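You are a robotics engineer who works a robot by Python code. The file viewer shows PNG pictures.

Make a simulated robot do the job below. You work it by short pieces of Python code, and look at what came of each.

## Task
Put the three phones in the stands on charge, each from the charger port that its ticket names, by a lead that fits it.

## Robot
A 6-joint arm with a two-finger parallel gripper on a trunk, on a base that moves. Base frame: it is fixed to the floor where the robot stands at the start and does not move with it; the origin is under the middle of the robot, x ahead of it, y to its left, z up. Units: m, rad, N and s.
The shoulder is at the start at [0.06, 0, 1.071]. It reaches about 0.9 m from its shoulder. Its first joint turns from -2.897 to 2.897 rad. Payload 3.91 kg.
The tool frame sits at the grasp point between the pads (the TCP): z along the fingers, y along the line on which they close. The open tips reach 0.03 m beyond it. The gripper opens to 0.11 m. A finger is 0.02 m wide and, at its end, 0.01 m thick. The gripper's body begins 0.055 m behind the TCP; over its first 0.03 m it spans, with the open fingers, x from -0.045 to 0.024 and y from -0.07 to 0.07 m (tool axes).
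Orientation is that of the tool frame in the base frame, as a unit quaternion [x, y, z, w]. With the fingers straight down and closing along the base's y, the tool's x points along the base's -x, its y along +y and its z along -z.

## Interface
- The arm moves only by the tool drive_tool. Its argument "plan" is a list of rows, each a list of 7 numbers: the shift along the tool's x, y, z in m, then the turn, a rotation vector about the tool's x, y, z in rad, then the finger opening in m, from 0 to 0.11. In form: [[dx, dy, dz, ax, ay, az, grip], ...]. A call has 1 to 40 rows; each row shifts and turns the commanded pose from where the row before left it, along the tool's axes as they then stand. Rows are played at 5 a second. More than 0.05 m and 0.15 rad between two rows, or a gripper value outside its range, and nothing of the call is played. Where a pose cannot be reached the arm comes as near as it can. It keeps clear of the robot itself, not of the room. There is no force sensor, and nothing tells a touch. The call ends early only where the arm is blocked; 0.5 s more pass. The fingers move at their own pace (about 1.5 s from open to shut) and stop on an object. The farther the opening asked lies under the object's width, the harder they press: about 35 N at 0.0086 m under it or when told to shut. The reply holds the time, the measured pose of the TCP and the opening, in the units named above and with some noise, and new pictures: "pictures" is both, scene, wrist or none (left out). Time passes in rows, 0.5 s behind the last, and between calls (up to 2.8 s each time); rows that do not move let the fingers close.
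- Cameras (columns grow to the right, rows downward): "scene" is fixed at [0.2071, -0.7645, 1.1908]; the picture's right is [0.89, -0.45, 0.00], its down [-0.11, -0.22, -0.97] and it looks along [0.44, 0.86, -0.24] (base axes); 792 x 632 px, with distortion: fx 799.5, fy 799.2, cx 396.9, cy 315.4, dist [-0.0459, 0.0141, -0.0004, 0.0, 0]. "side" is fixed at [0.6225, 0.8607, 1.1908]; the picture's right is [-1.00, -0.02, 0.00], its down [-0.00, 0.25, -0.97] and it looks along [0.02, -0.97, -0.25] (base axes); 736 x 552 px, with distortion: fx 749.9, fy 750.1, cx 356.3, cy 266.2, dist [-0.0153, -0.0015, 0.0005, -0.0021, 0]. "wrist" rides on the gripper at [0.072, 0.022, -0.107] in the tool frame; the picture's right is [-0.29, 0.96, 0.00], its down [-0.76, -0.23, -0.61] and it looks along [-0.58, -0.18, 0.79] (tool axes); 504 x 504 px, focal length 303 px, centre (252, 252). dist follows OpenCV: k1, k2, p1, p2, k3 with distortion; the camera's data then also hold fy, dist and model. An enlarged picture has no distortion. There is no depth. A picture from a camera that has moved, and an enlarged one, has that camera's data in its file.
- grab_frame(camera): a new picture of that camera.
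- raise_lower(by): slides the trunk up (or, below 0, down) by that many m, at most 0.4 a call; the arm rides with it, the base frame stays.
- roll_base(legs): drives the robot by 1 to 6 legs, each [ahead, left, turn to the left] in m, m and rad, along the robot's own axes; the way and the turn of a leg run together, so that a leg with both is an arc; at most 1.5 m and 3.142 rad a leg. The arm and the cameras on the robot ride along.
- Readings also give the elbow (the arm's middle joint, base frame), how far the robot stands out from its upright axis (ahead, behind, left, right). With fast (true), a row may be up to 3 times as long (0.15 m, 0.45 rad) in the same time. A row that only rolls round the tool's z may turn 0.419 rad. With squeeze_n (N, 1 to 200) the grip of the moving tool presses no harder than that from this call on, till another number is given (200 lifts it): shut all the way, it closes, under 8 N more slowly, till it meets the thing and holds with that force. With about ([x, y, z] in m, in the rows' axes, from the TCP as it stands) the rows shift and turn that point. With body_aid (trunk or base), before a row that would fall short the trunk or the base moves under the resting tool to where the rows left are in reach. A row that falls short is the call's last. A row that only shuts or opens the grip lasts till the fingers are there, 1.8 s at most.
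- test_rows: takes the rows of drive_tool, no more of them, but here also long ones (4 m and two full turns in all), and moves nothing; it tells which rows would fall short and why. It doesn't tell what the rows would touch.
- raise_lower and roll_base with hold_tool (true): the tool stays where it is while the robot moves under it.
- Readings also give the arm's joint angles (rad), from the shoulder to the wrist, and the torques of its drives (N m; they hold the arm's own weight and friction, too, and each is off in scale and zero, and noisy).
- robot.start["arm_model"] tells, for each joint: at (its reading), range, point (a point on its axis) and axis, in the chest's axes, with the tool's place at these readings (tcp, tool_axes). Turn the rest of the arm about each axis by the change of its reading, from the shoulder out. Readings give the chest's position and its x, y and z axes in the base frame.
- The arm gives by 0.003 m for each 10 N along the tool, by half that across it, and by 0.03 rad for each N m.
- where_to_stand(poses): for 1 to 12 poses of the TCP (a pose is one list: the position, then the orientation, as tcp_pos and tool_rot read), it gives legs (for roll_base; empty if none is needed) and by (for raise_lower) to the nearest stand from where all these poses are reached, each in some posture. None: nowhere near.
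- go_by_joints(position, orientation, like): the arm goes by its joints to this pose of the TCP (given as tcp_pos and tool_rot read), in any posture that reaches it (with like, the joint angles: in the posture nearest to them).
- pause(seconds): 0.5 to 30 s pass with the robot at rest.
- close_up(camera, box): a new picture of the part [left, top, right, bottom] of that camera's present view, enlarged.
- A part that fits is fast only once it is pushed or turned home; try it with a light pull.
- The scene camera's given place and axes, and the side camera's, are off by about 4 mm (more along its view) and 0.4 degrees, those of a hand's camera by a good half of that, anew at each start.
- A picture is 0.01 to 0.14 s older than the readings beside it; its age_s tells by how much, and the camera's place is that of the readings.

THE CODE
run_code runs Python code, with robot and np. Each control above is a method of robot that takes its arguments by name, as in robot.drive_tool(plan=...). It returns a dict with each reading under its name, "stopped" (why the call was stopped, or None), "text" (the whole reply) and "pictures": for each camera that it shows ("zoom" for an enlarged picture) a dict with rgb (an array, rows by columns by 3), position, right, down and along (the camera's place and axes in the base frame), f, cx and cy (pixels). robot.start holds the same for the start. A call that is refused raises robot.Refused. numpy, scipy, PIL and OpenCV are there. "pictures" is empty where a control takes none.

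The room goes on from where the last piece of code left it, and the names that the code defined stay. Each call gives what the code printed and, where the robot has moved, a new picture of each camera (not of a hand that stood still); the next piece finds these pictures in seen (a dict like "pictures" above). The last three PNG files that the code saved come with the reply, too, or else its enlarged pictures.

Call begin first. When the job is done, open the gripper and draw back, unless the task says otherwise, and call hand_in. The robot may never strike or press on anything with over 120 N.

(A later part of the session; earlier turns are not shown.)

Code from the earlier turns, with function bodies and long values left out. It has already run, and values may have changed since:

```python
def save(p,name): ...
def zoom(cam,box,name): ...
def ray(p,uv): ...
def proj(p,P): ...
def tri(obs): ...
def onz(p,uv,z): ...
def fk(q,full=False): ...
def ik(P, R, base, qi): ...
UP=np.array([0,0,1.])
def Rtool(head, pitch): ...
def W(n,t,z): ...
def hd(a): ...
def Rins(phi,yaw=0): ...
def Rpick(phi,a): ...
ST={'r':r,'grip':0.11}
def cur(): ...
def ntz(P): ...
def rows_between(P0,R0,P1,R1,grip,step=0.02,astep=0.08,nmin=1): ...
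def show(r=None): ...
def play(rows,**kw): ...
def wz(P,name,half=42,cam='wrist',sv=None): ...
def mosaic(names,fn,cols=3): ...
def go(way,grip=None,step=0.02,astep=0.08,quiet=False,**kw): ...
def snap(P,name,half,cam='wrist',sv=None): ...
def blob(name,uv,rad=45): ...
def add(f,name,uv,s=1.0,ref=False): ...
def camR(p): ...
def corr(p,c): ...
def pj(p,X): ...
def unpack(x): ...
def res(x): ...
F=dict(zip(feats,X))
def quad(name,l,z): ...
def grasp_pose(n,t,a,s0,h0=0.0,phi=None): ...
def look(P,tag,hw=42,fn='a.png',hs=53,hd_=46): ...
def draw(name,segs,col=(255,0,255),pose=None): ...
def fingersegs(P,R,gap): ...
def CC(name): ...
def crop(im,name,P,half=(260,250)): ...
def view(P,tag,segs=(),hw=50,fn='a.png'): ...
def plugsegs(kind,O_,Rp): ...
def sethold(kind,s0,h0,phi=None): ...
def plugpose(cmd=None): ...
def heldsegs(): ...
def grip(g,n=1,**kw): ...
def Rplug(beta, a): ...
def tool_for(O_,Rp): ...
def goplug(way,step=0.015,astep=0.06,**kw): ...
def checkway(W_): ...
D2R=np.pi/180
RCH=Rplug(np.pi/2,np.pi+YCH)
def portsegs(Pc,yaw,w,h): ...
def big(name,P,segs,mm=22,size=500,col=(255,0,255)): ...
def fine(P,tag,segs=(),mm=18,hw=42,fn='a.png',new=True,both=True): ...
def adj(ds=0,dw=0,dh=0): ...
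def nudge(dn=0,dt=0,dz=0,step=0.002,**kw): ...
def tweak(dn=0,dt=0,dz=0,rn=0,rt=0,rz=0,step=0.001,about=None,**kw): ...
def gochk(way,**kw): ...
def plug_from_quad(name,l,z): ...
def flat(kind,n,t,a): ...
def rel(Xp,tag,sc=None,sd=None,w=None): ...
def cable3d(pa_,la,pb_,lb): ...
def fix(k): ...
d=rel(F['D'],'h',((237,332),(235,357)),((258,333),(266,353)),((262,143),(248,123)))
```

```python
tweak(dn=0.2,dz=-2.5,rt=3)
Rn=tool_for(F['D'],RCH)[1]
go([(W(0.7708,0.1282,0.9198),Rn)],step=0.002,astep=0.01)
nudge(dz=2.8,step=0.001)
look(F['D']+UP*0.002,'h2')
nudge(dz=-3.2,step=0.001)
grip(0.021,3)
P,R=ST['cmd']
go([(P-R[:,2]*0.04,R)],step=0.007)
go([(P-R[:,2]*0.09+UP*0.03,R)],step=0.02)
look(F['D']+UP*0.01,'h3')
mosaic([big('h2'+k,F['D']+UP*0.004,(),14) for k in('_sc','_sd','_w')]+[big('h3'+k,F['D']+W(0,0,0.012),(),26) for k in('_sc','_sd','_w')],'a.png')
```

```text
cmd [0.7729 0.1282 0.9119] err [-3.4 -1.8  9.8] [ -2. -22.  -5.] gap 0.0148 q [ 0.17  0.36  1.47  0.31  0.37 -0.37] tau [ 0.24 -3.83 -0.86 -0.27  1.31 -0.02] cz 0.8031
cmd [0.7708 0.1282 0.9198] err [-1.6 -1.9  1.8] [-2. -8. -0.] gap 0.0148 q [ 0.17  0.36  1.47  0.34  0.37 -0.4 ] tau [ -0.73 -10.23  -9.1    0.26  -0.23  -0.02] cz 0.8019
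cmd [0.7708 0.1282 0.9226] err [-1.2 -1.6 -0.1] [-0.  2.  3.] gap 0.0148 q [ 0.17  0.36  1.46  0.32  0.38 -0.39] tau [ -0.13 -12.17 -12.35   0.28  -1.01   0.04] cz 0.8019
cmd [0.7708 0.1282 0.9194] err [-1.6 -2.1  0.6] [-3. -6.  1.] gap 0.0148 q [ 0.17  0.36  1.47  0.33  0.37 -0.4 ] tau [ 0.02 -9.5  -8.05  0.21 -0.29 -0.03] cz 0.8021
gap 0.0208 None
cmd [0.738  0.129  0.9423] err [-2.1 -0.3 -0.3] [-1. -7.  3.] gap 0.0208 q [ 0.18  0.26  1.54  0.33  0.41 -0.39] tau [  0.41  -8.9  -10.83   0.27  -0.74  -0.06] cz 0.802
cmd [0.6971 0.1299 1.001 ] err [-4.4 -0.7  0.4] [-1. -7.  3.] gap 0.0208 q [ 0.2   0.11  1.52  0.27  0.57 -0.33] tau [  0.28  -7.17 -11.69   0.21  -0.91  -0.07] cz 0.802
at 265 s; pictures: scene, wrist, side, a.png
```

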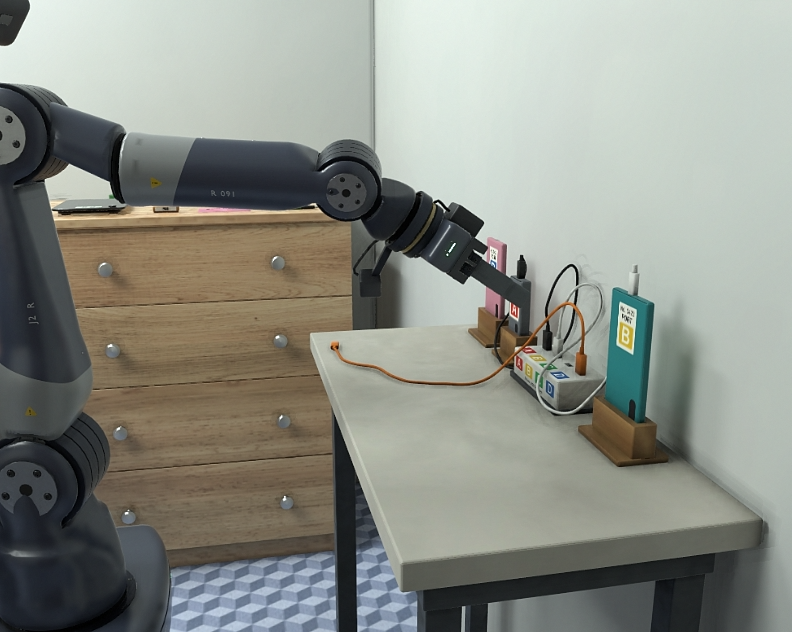

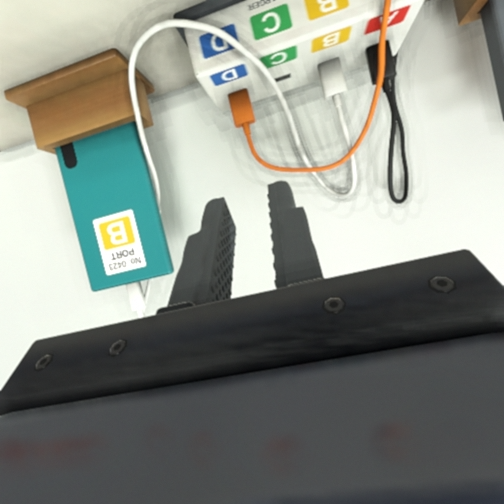

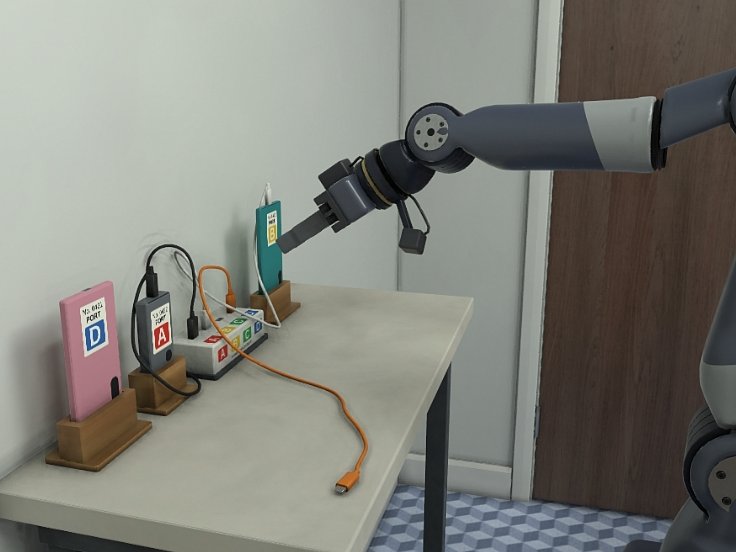

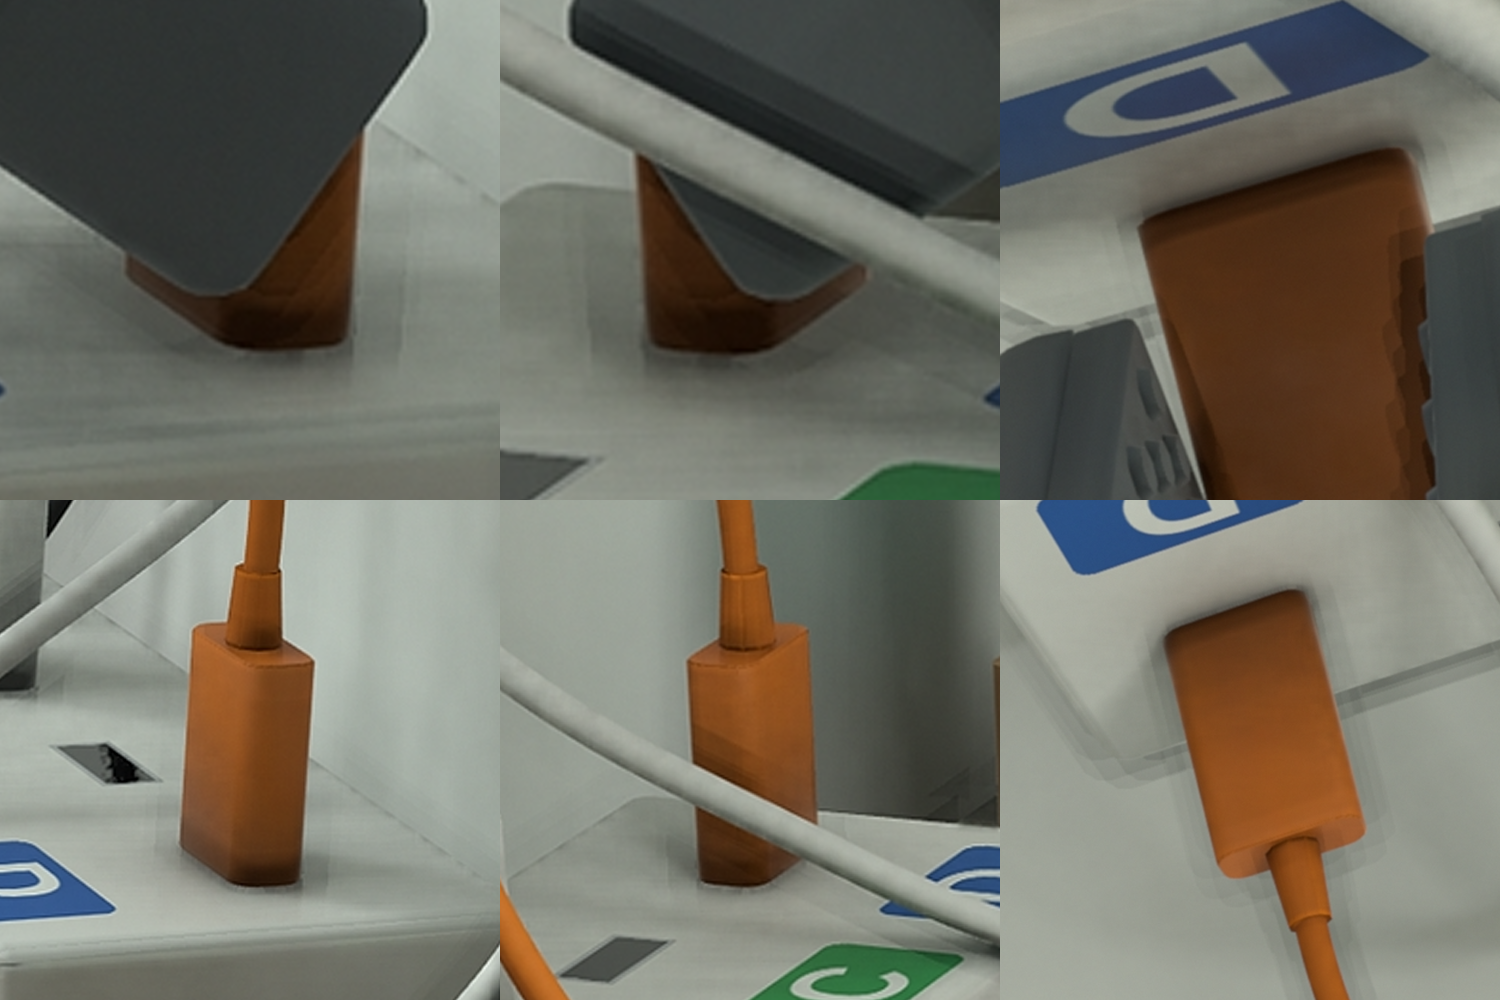

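```python
G=grasp_pose(0.555,0.44,78*D2R,-0.017,0.0)
gochk([(W(0.62,0.2,1.02),Rins(50*D2R,0.2)),(W(0.58,0.32,1.0),Rins(70*D2R,0.7)),(W(0.56,0.39,0.97),Rpick(20*D2R,78*D2R)),(G[0]+UP*0.028,G[1])],grip=0.028)
look(W(0.553,0.432,0.855),'g',hw=50)
mosaic(['g_sd','g_w'],'a.png')
```

```text
q min [-0.33 -0.01  1.25  0.13  0.69 -0.48] max [0.17 0.2  1.6  0.59 1.53 2.11] err 0.0
cmd [0.5496 0.4146 0.9093] err [-2.1 -0.7 -1.9] [ 1. -2. -1.] gap 0.0279 q [-0.28  0.14  1.61  0.59  1.14  1.88] tau [  0.55  -7.38 -10.16   0.63  -0.12  -0.04] cz 0.802
at 273 s; pictures: scene, wrist, side, a.png
```

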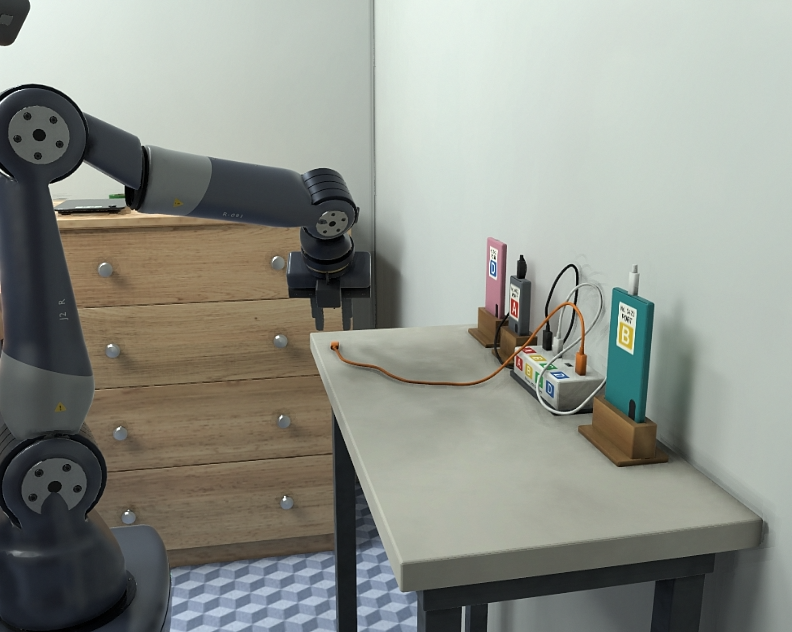

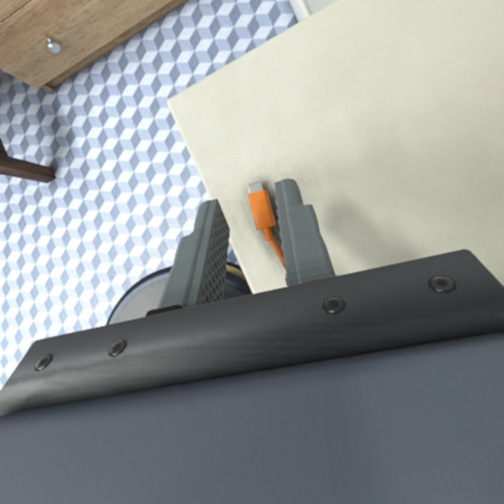

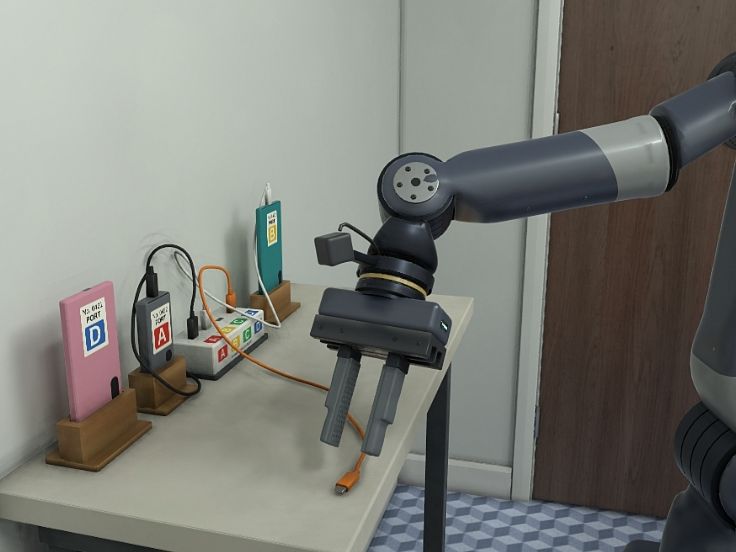

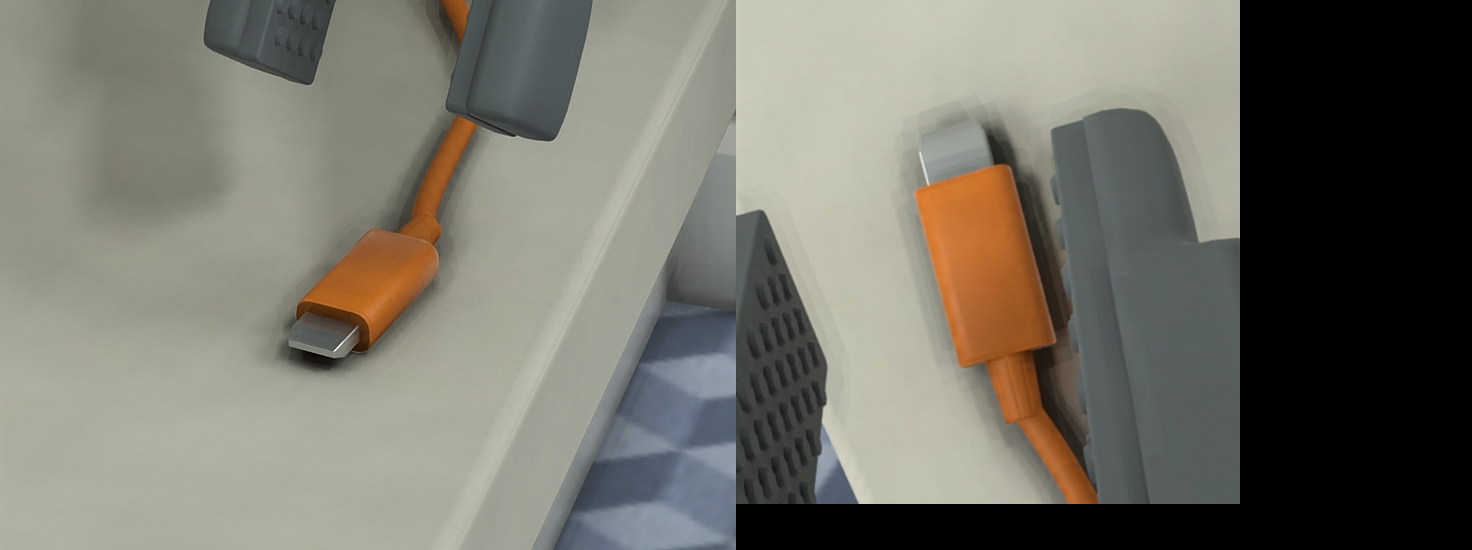

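```python
pn,pt,pa=plug_from_quad('g_w',[(179,191),(274,163),(320,343),(225,368)],0.8565)
G=grasp_pose(pn,pt,pa,-0.0178,0.0006)
go([(G[0]+UP*0.015,G[1]),G],step=0.008)
fine(W(pn,pt,0.856)-hd(pa)*0.008,'g',flat('C',pn,pt,pa),mm=25,hw=55,both=False)
```

```text
front [0.5569 0.4416 0.8565] a 78.83261322531567 L 0.021921603309052295 w 0.011834163248202538 0.01177098449784292
cmd [0.5517 0.4153 0.8819] err [-3.7 -1.3 -0.4] [-1. -2. -0.] gap 0.0279 q [-0.28  0.18  1.66  0.61  1.08  1.82] tau [ 0.59 -7.97 -9.15  0.77 -0.24 -0.09] cz 0.802
at 274 s; pictures: scene, wrist, side, a.png
```

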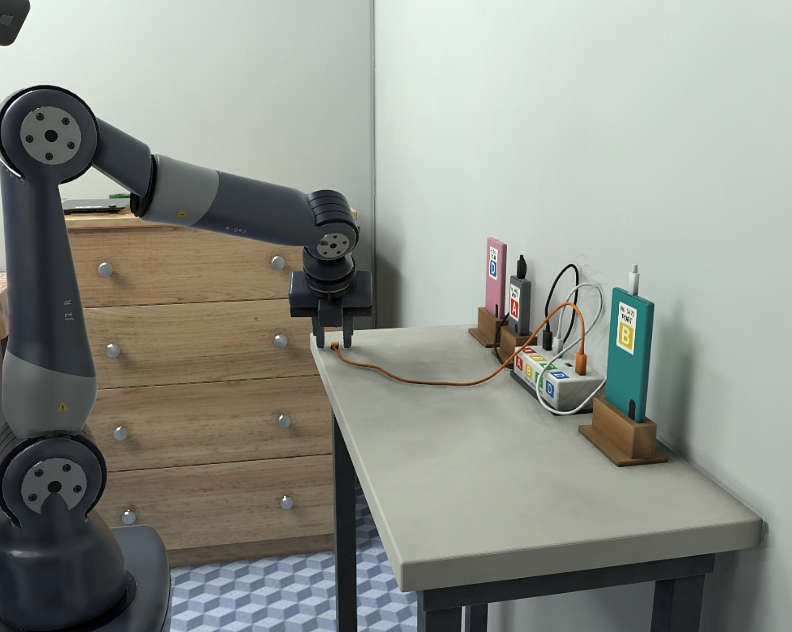

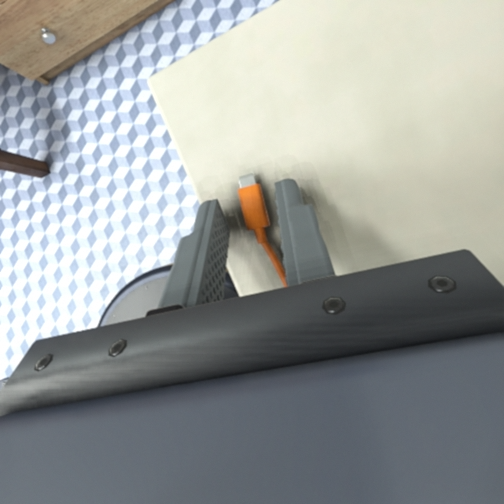

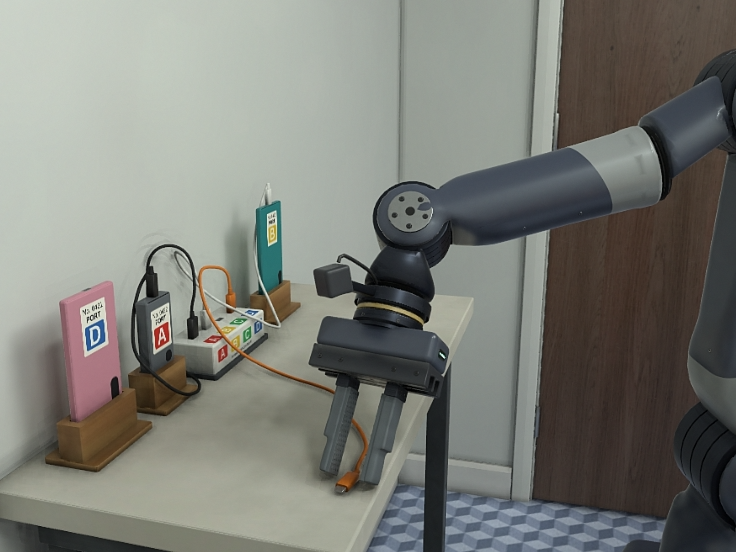

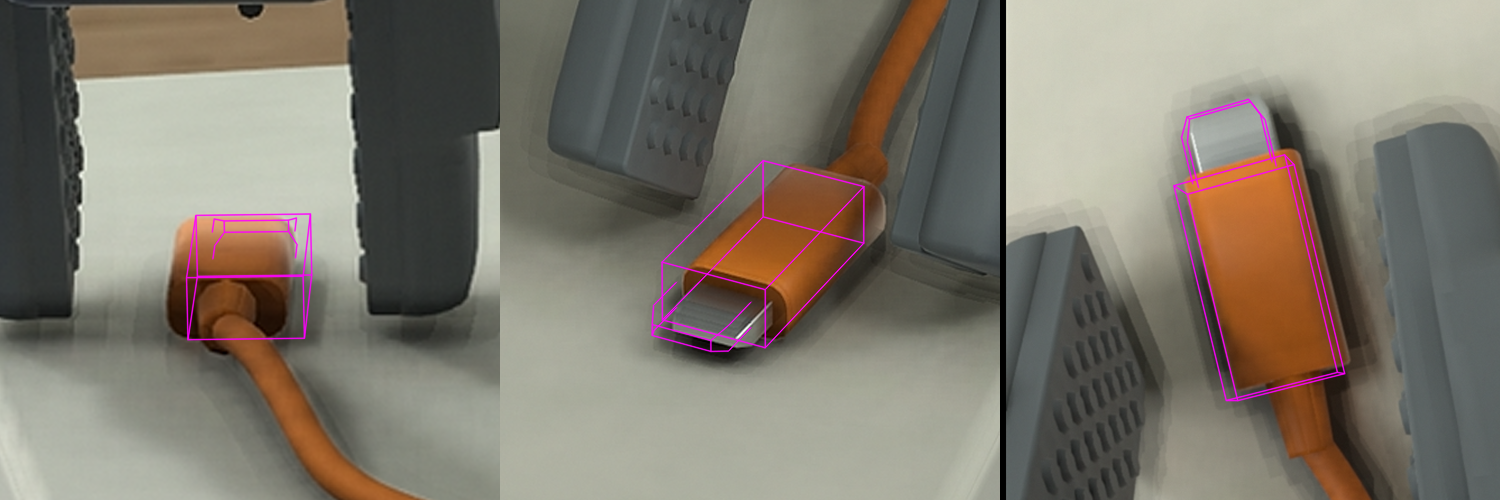

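```python
nudge(dn=0.6,dz=-0.3)
grip(0.0,2)
sethold('C',-0.0183,0.0)
P,R=ST['cmd']; go([(P+UP*0.03,R)],step=0.01)
YPK=-0.032; RPK=Rplug(np.pi/2,np.pi+YPK)
goplug([(W(0.585,0.42,0.93),Rplug(20*D2R,90*D2R)),(W(0.63,0.39,0.96),Rplug(60*D2R,120*D2R)),(W(0.68,0.37,1.0),Rplug(85*D2R,155*D2R)),(W(0.74,0.36,1.03),RPK)])
fine(plugpose()[0]+UP*0.005,'h',heldsegs(),mm=35,hw=70,both=False)
```

```text
cmd [0.5523 0.4153 0.8816] err [-3.3 -0.3 -1.1] [-1. -1. -3.] gap 0.0279 q [-0.28  0.18  1.66  0.61  1.08  1.82] tau [ 0.33 -7.49 -9.85  0.75 -0.21 -0.11] cz 0.802
gap 0.0107 None
cmd [0.5523 0.4153 0.9116] err [-2.5 -1.9 -0.9] [-1. -1. -3.] gap 0.0107 q [-0.28  0.15  1.59  0.59  1.16  1.88] tau [ 0.61 -7.38 -9.84  0.82 -0.21 -0.06] cz 0.802
  q min [-0.66  0.18  0.86 -0.79  0.86  0.64] max [-0.3   0.49  1.52  0.53  1.81  1.95] err 0.0
cmd [0.7129 0.3609 1.0573] err [-3.6 -0.6  0.9] [ 4.  0. -4.] gap 0.0107 q [-0.44  0.23  1.22 -0.52  0.86  0.65] tau [  0.26  -9.35 -11.2   -0.52  -0.73   0.01] cz 0.802
at 286 s; pictures: scene, wrist, side, a.png
```

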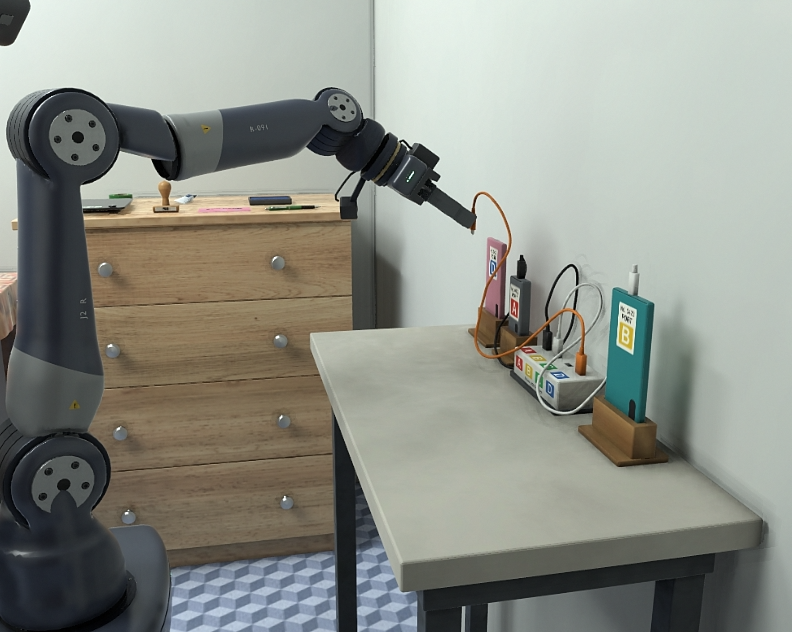

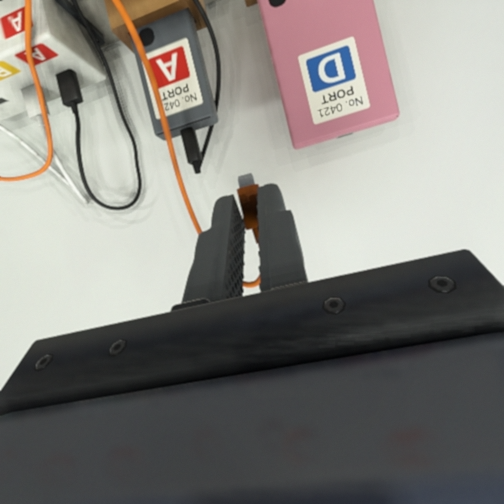

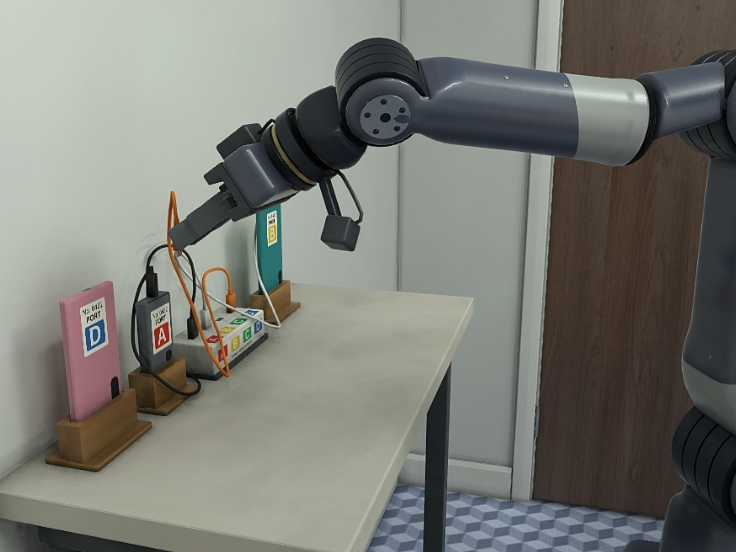

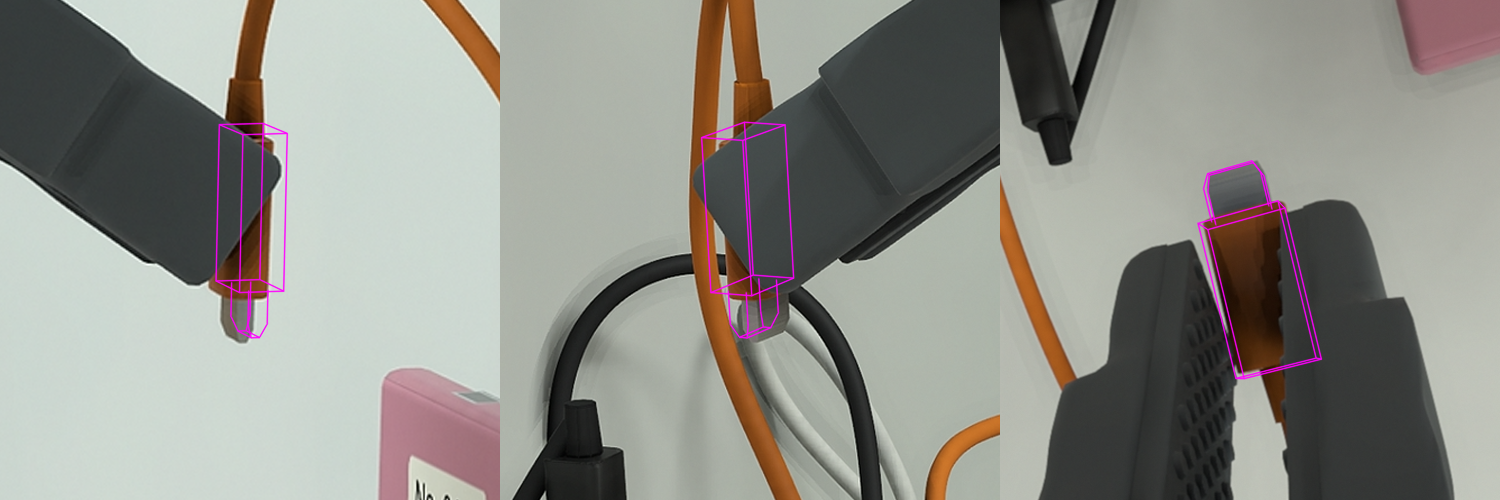

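```python
adj(ds=0.3)
goplug([(W(0.79,0.395,1.03),RPK),(F['pink']+W(0.002,0.001,0.024),RPK),(F['pink']+W(0.002,0.001,0.013),RPK)],step=0.008)
fine(F['pink']+UP*0.008,'h',(),mm=15)
```

```text
q min [-0.5   0.26  0.92 -0.56  0.86  0.63] max [-0.44  0.47  1.19 -0.51  0.94  0.69] err 0.0
cmd [0.7723 0.4231 1.0433] err [-2.7 -1.1 -1.5] [2. 3. 2.] gap 0.0107 q [-0.5   0.46  0.97 -0.55  0.91  0.69] tau [ -0.17 -12.59 -10.58  -0.67  -0.76   0.04] cz 0.802
at 289 s; pictures: scene, wrist, side, a.png
```

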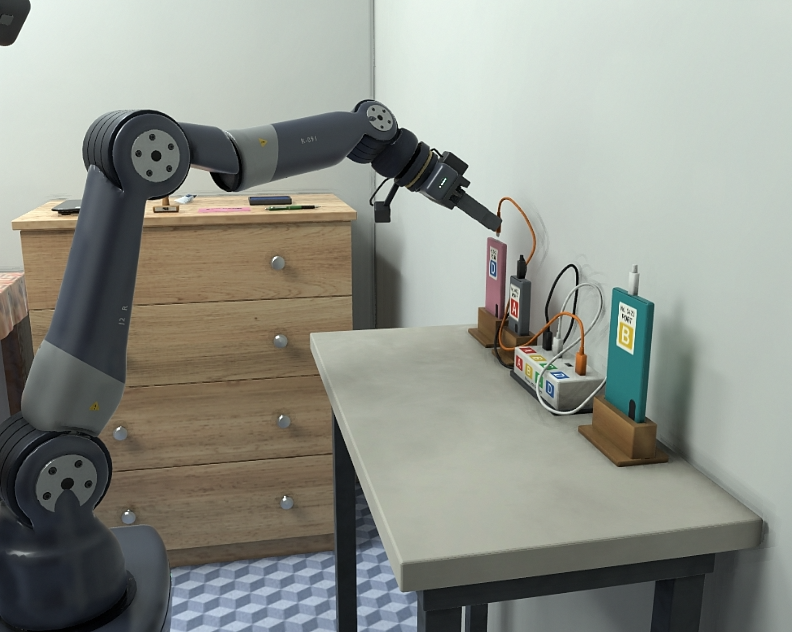

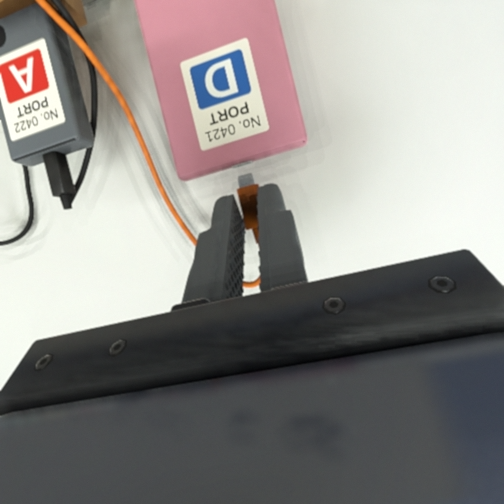

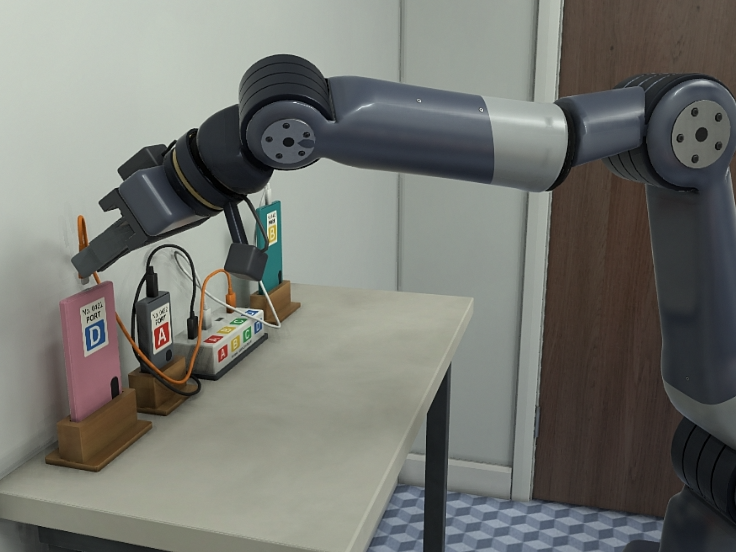

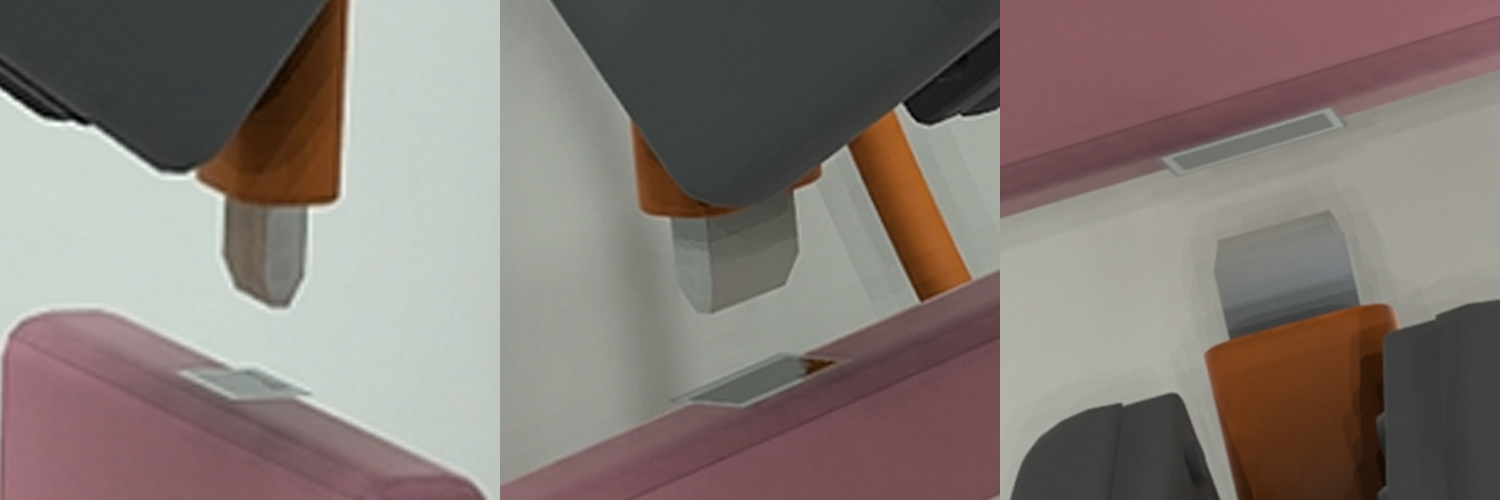

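```python
d=rel(F['pink'],'h',((262,297),(246,383)),((240,297),(261,381)),((273,226),(254,142)))
nudge(-d[0]-0.2,-d[1],-(d[2]-1.2))
fine(F['pink']+UP*0.005,'h',(),mm=12)
```

```text
tip - port (n,t,z) mm [ 0.88 -0.13  5.09] res [1.1 1.7 2.2 1.  2.5 2.3]
cmd [0.7712 0.4232 1.0394] err [-2.5 -0.1 -2.1] [1. 1. 2.] gap 0.0107 q [-0.5   0.45  0.98 -0.56  0.9   0.7 ] tau [  0.04 -12.31 -10.87  -0.43  -0.58  -0.09] cz 0.802
at 290 s; pictures: scene, wrist, side, a.png
```

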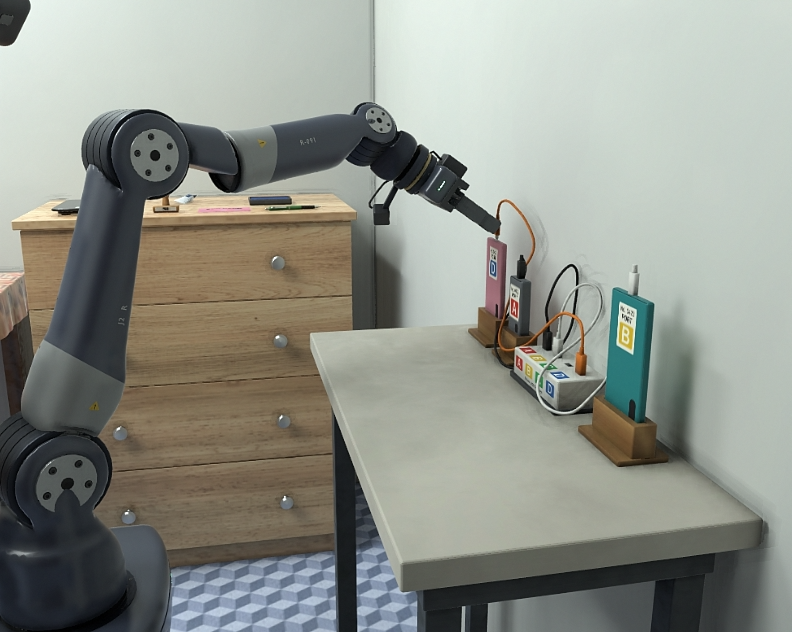

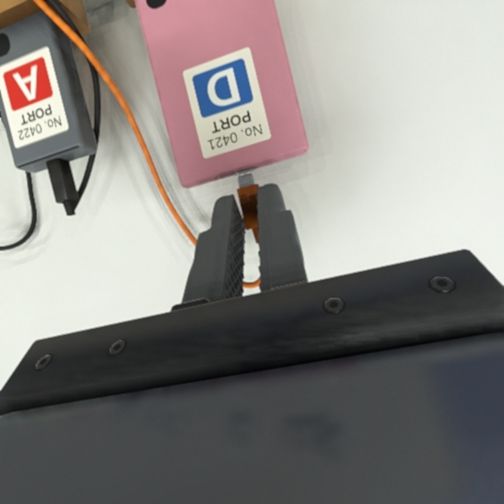

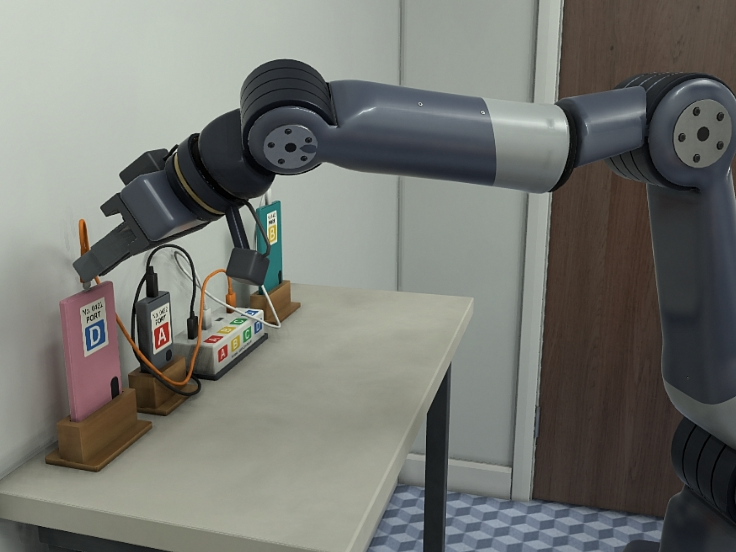

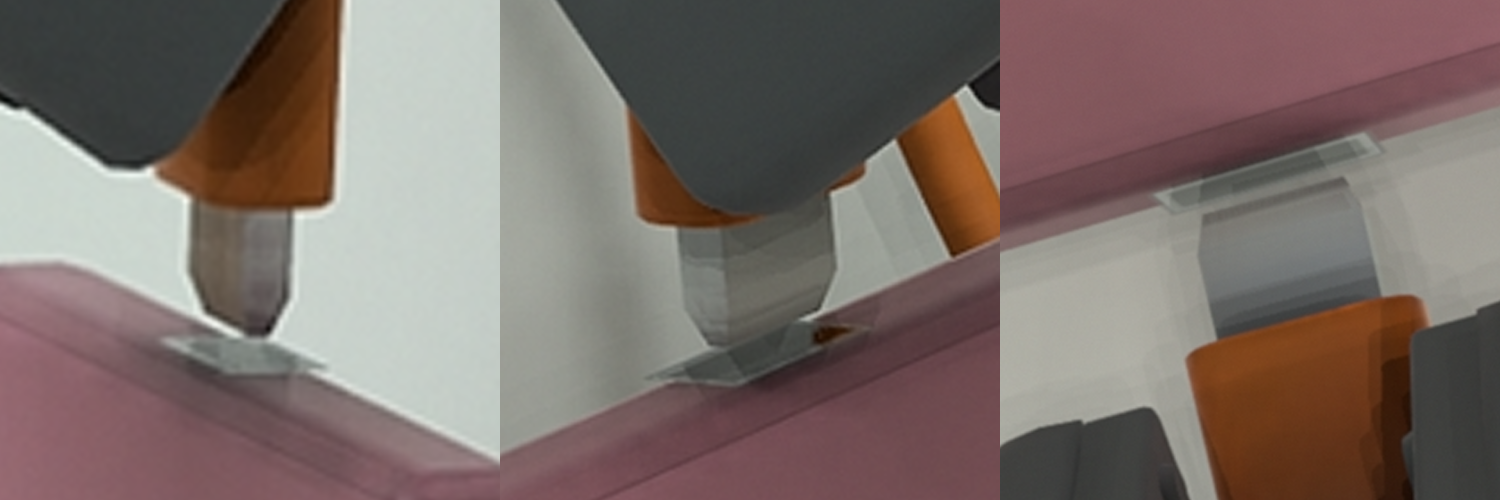

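```python
d=rel(F['pink'],'h',((238,324),(245,355)),((262,329),(261,353)),((274,195),(270,173)))
nudge(0.25,0,-4,step=0.001)
look(F['pink']+UP*0.004,'h2')
tweak(dn=0.6,dz=-4,rt=5)
look(F['pink']+UP*0.004,'h3')
mosaic([big(t+k,F['pink']+UP*0.005,(),12) for t in('h2','h3') for k in('_sc','_sd','_w')],'a.png')
```

```text
tip - port (n,t,z) mm [-0.34  0.1   1.3 ] res [ 0.3  4.   1.6 -1.   2.8  2.6]
cmd [0.7715 0.4232 1.0354] err [-3.6 -0.4  0.7] [ 1. -3.  2.] gap 0.0107 q [-0.5   0.45  0.99 -0.57  0.88  0.71] tau [  0.6  -10.42  -7.89  -0.29  -0.24  -0.01] cz 0.802
cmd [0.7722 0.4232 1.0315] err [-4.9 -1.2  2.5] [  4. -15.   2.] gap 0.0107 q [-0.5   0.45  1.   -0.58  0.87  0.72] tau [ 0.09 -8.83 -4.99  0.23  0.29  0.  ] cz 0.8021
at 293 s; pictures: scene, wrist, side, a.png
```

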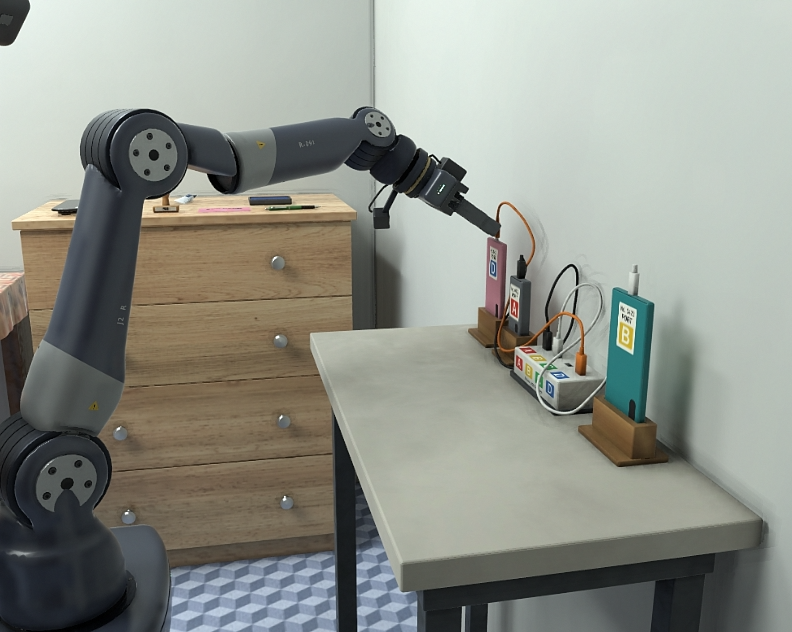

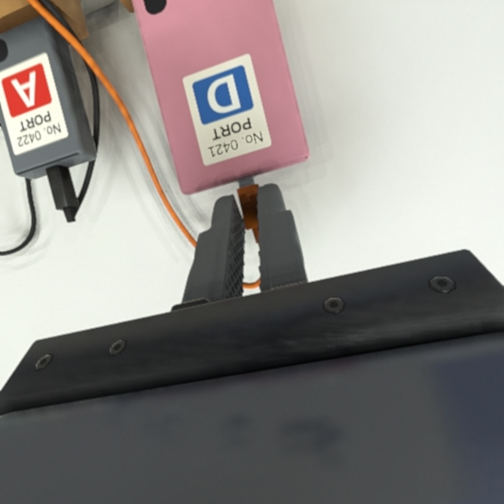

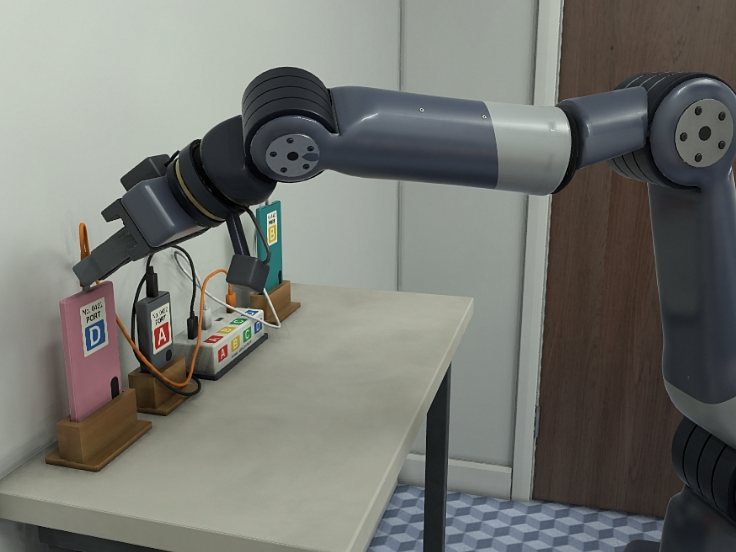

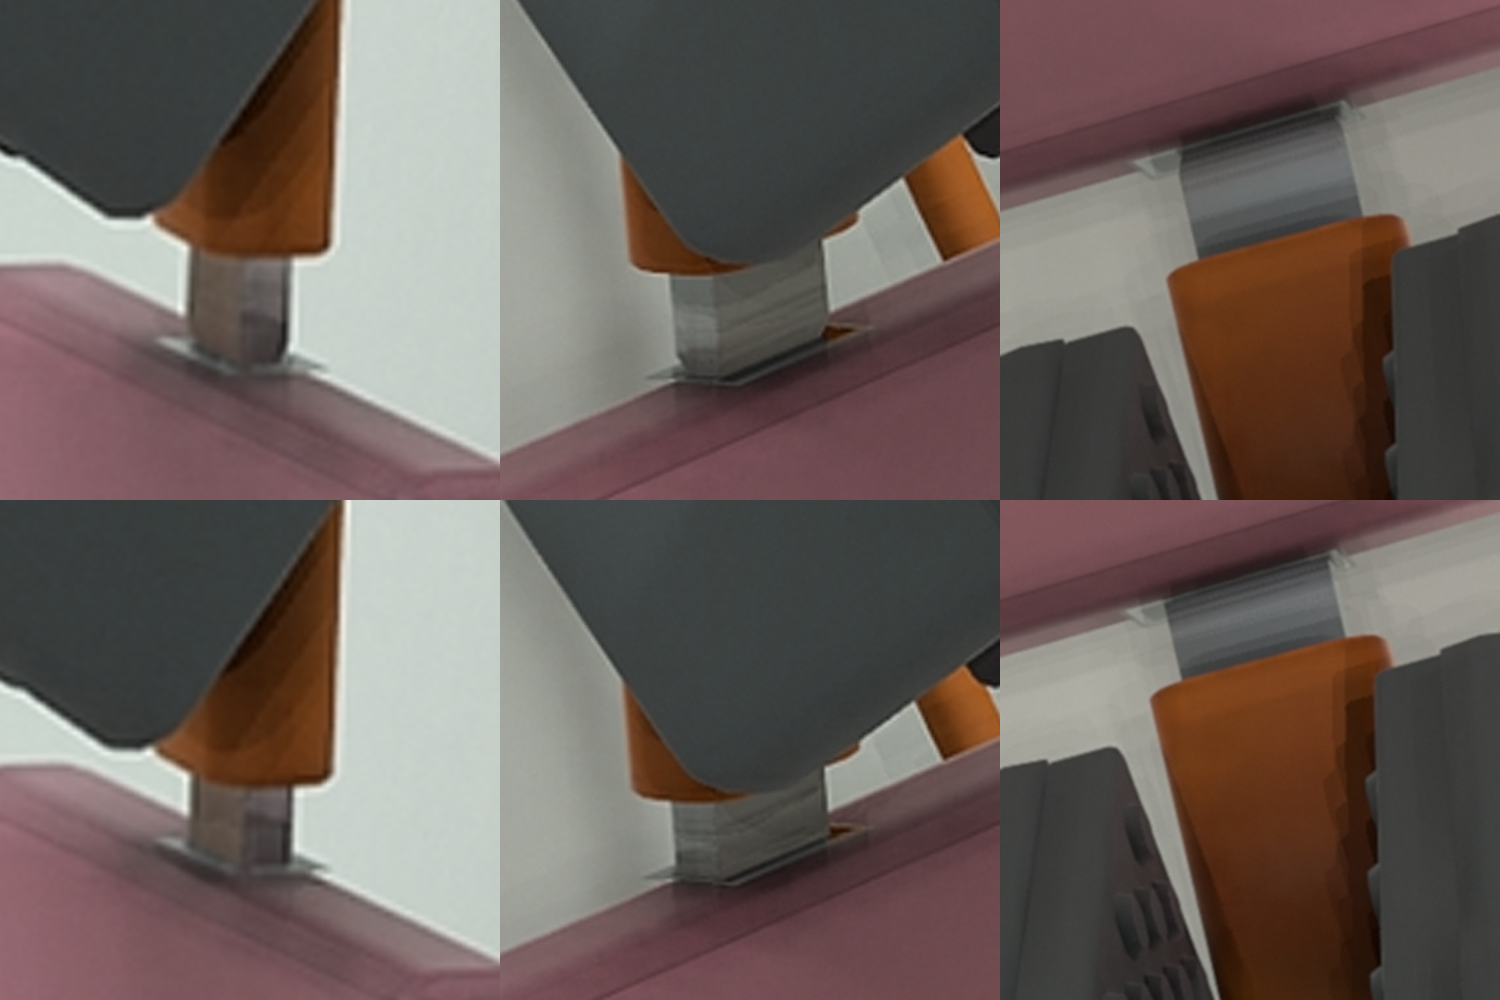

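```python
tweak(dn=0.7,dt=-0.2,dz=-4.5,rt=5)
look(F['pink']+UP*0.002,'h2')
tweak(dn=0.4,dz=-3.5,rt=4)
look(F['pink']+UP*0.002,'h3')
mosaic([big(t+k,F['pink']+UP*0.003,(),12) for t in('h2','h3') for k in('_sc','_sd','_w')],'a.png')
```

```text
cmd [0.7731 0.423  1.0272] err [-4.  -0.7  3.3] [  3. -13.   7.] gap 0.0107 q [-0.5   0.45  1.01 -0.57  0.87  0.72] tau [ 0.51 -8.05 -5.37  0.5   0.53 -0.07] cz 0.802
cmd [0.7736 0.423  1.0238] err [-4.3 -0.5  6.2] [  1. -20.  -1.] gap 0.0107 q [-0.5   0.46  1.01 -0.58  0.87  0.73] tau [ 0.2  -6.13 -2.13  0.7   1.13  0.05] cz 0.8021
at 295 s; pictures: scene, wrist, side, a.png
```

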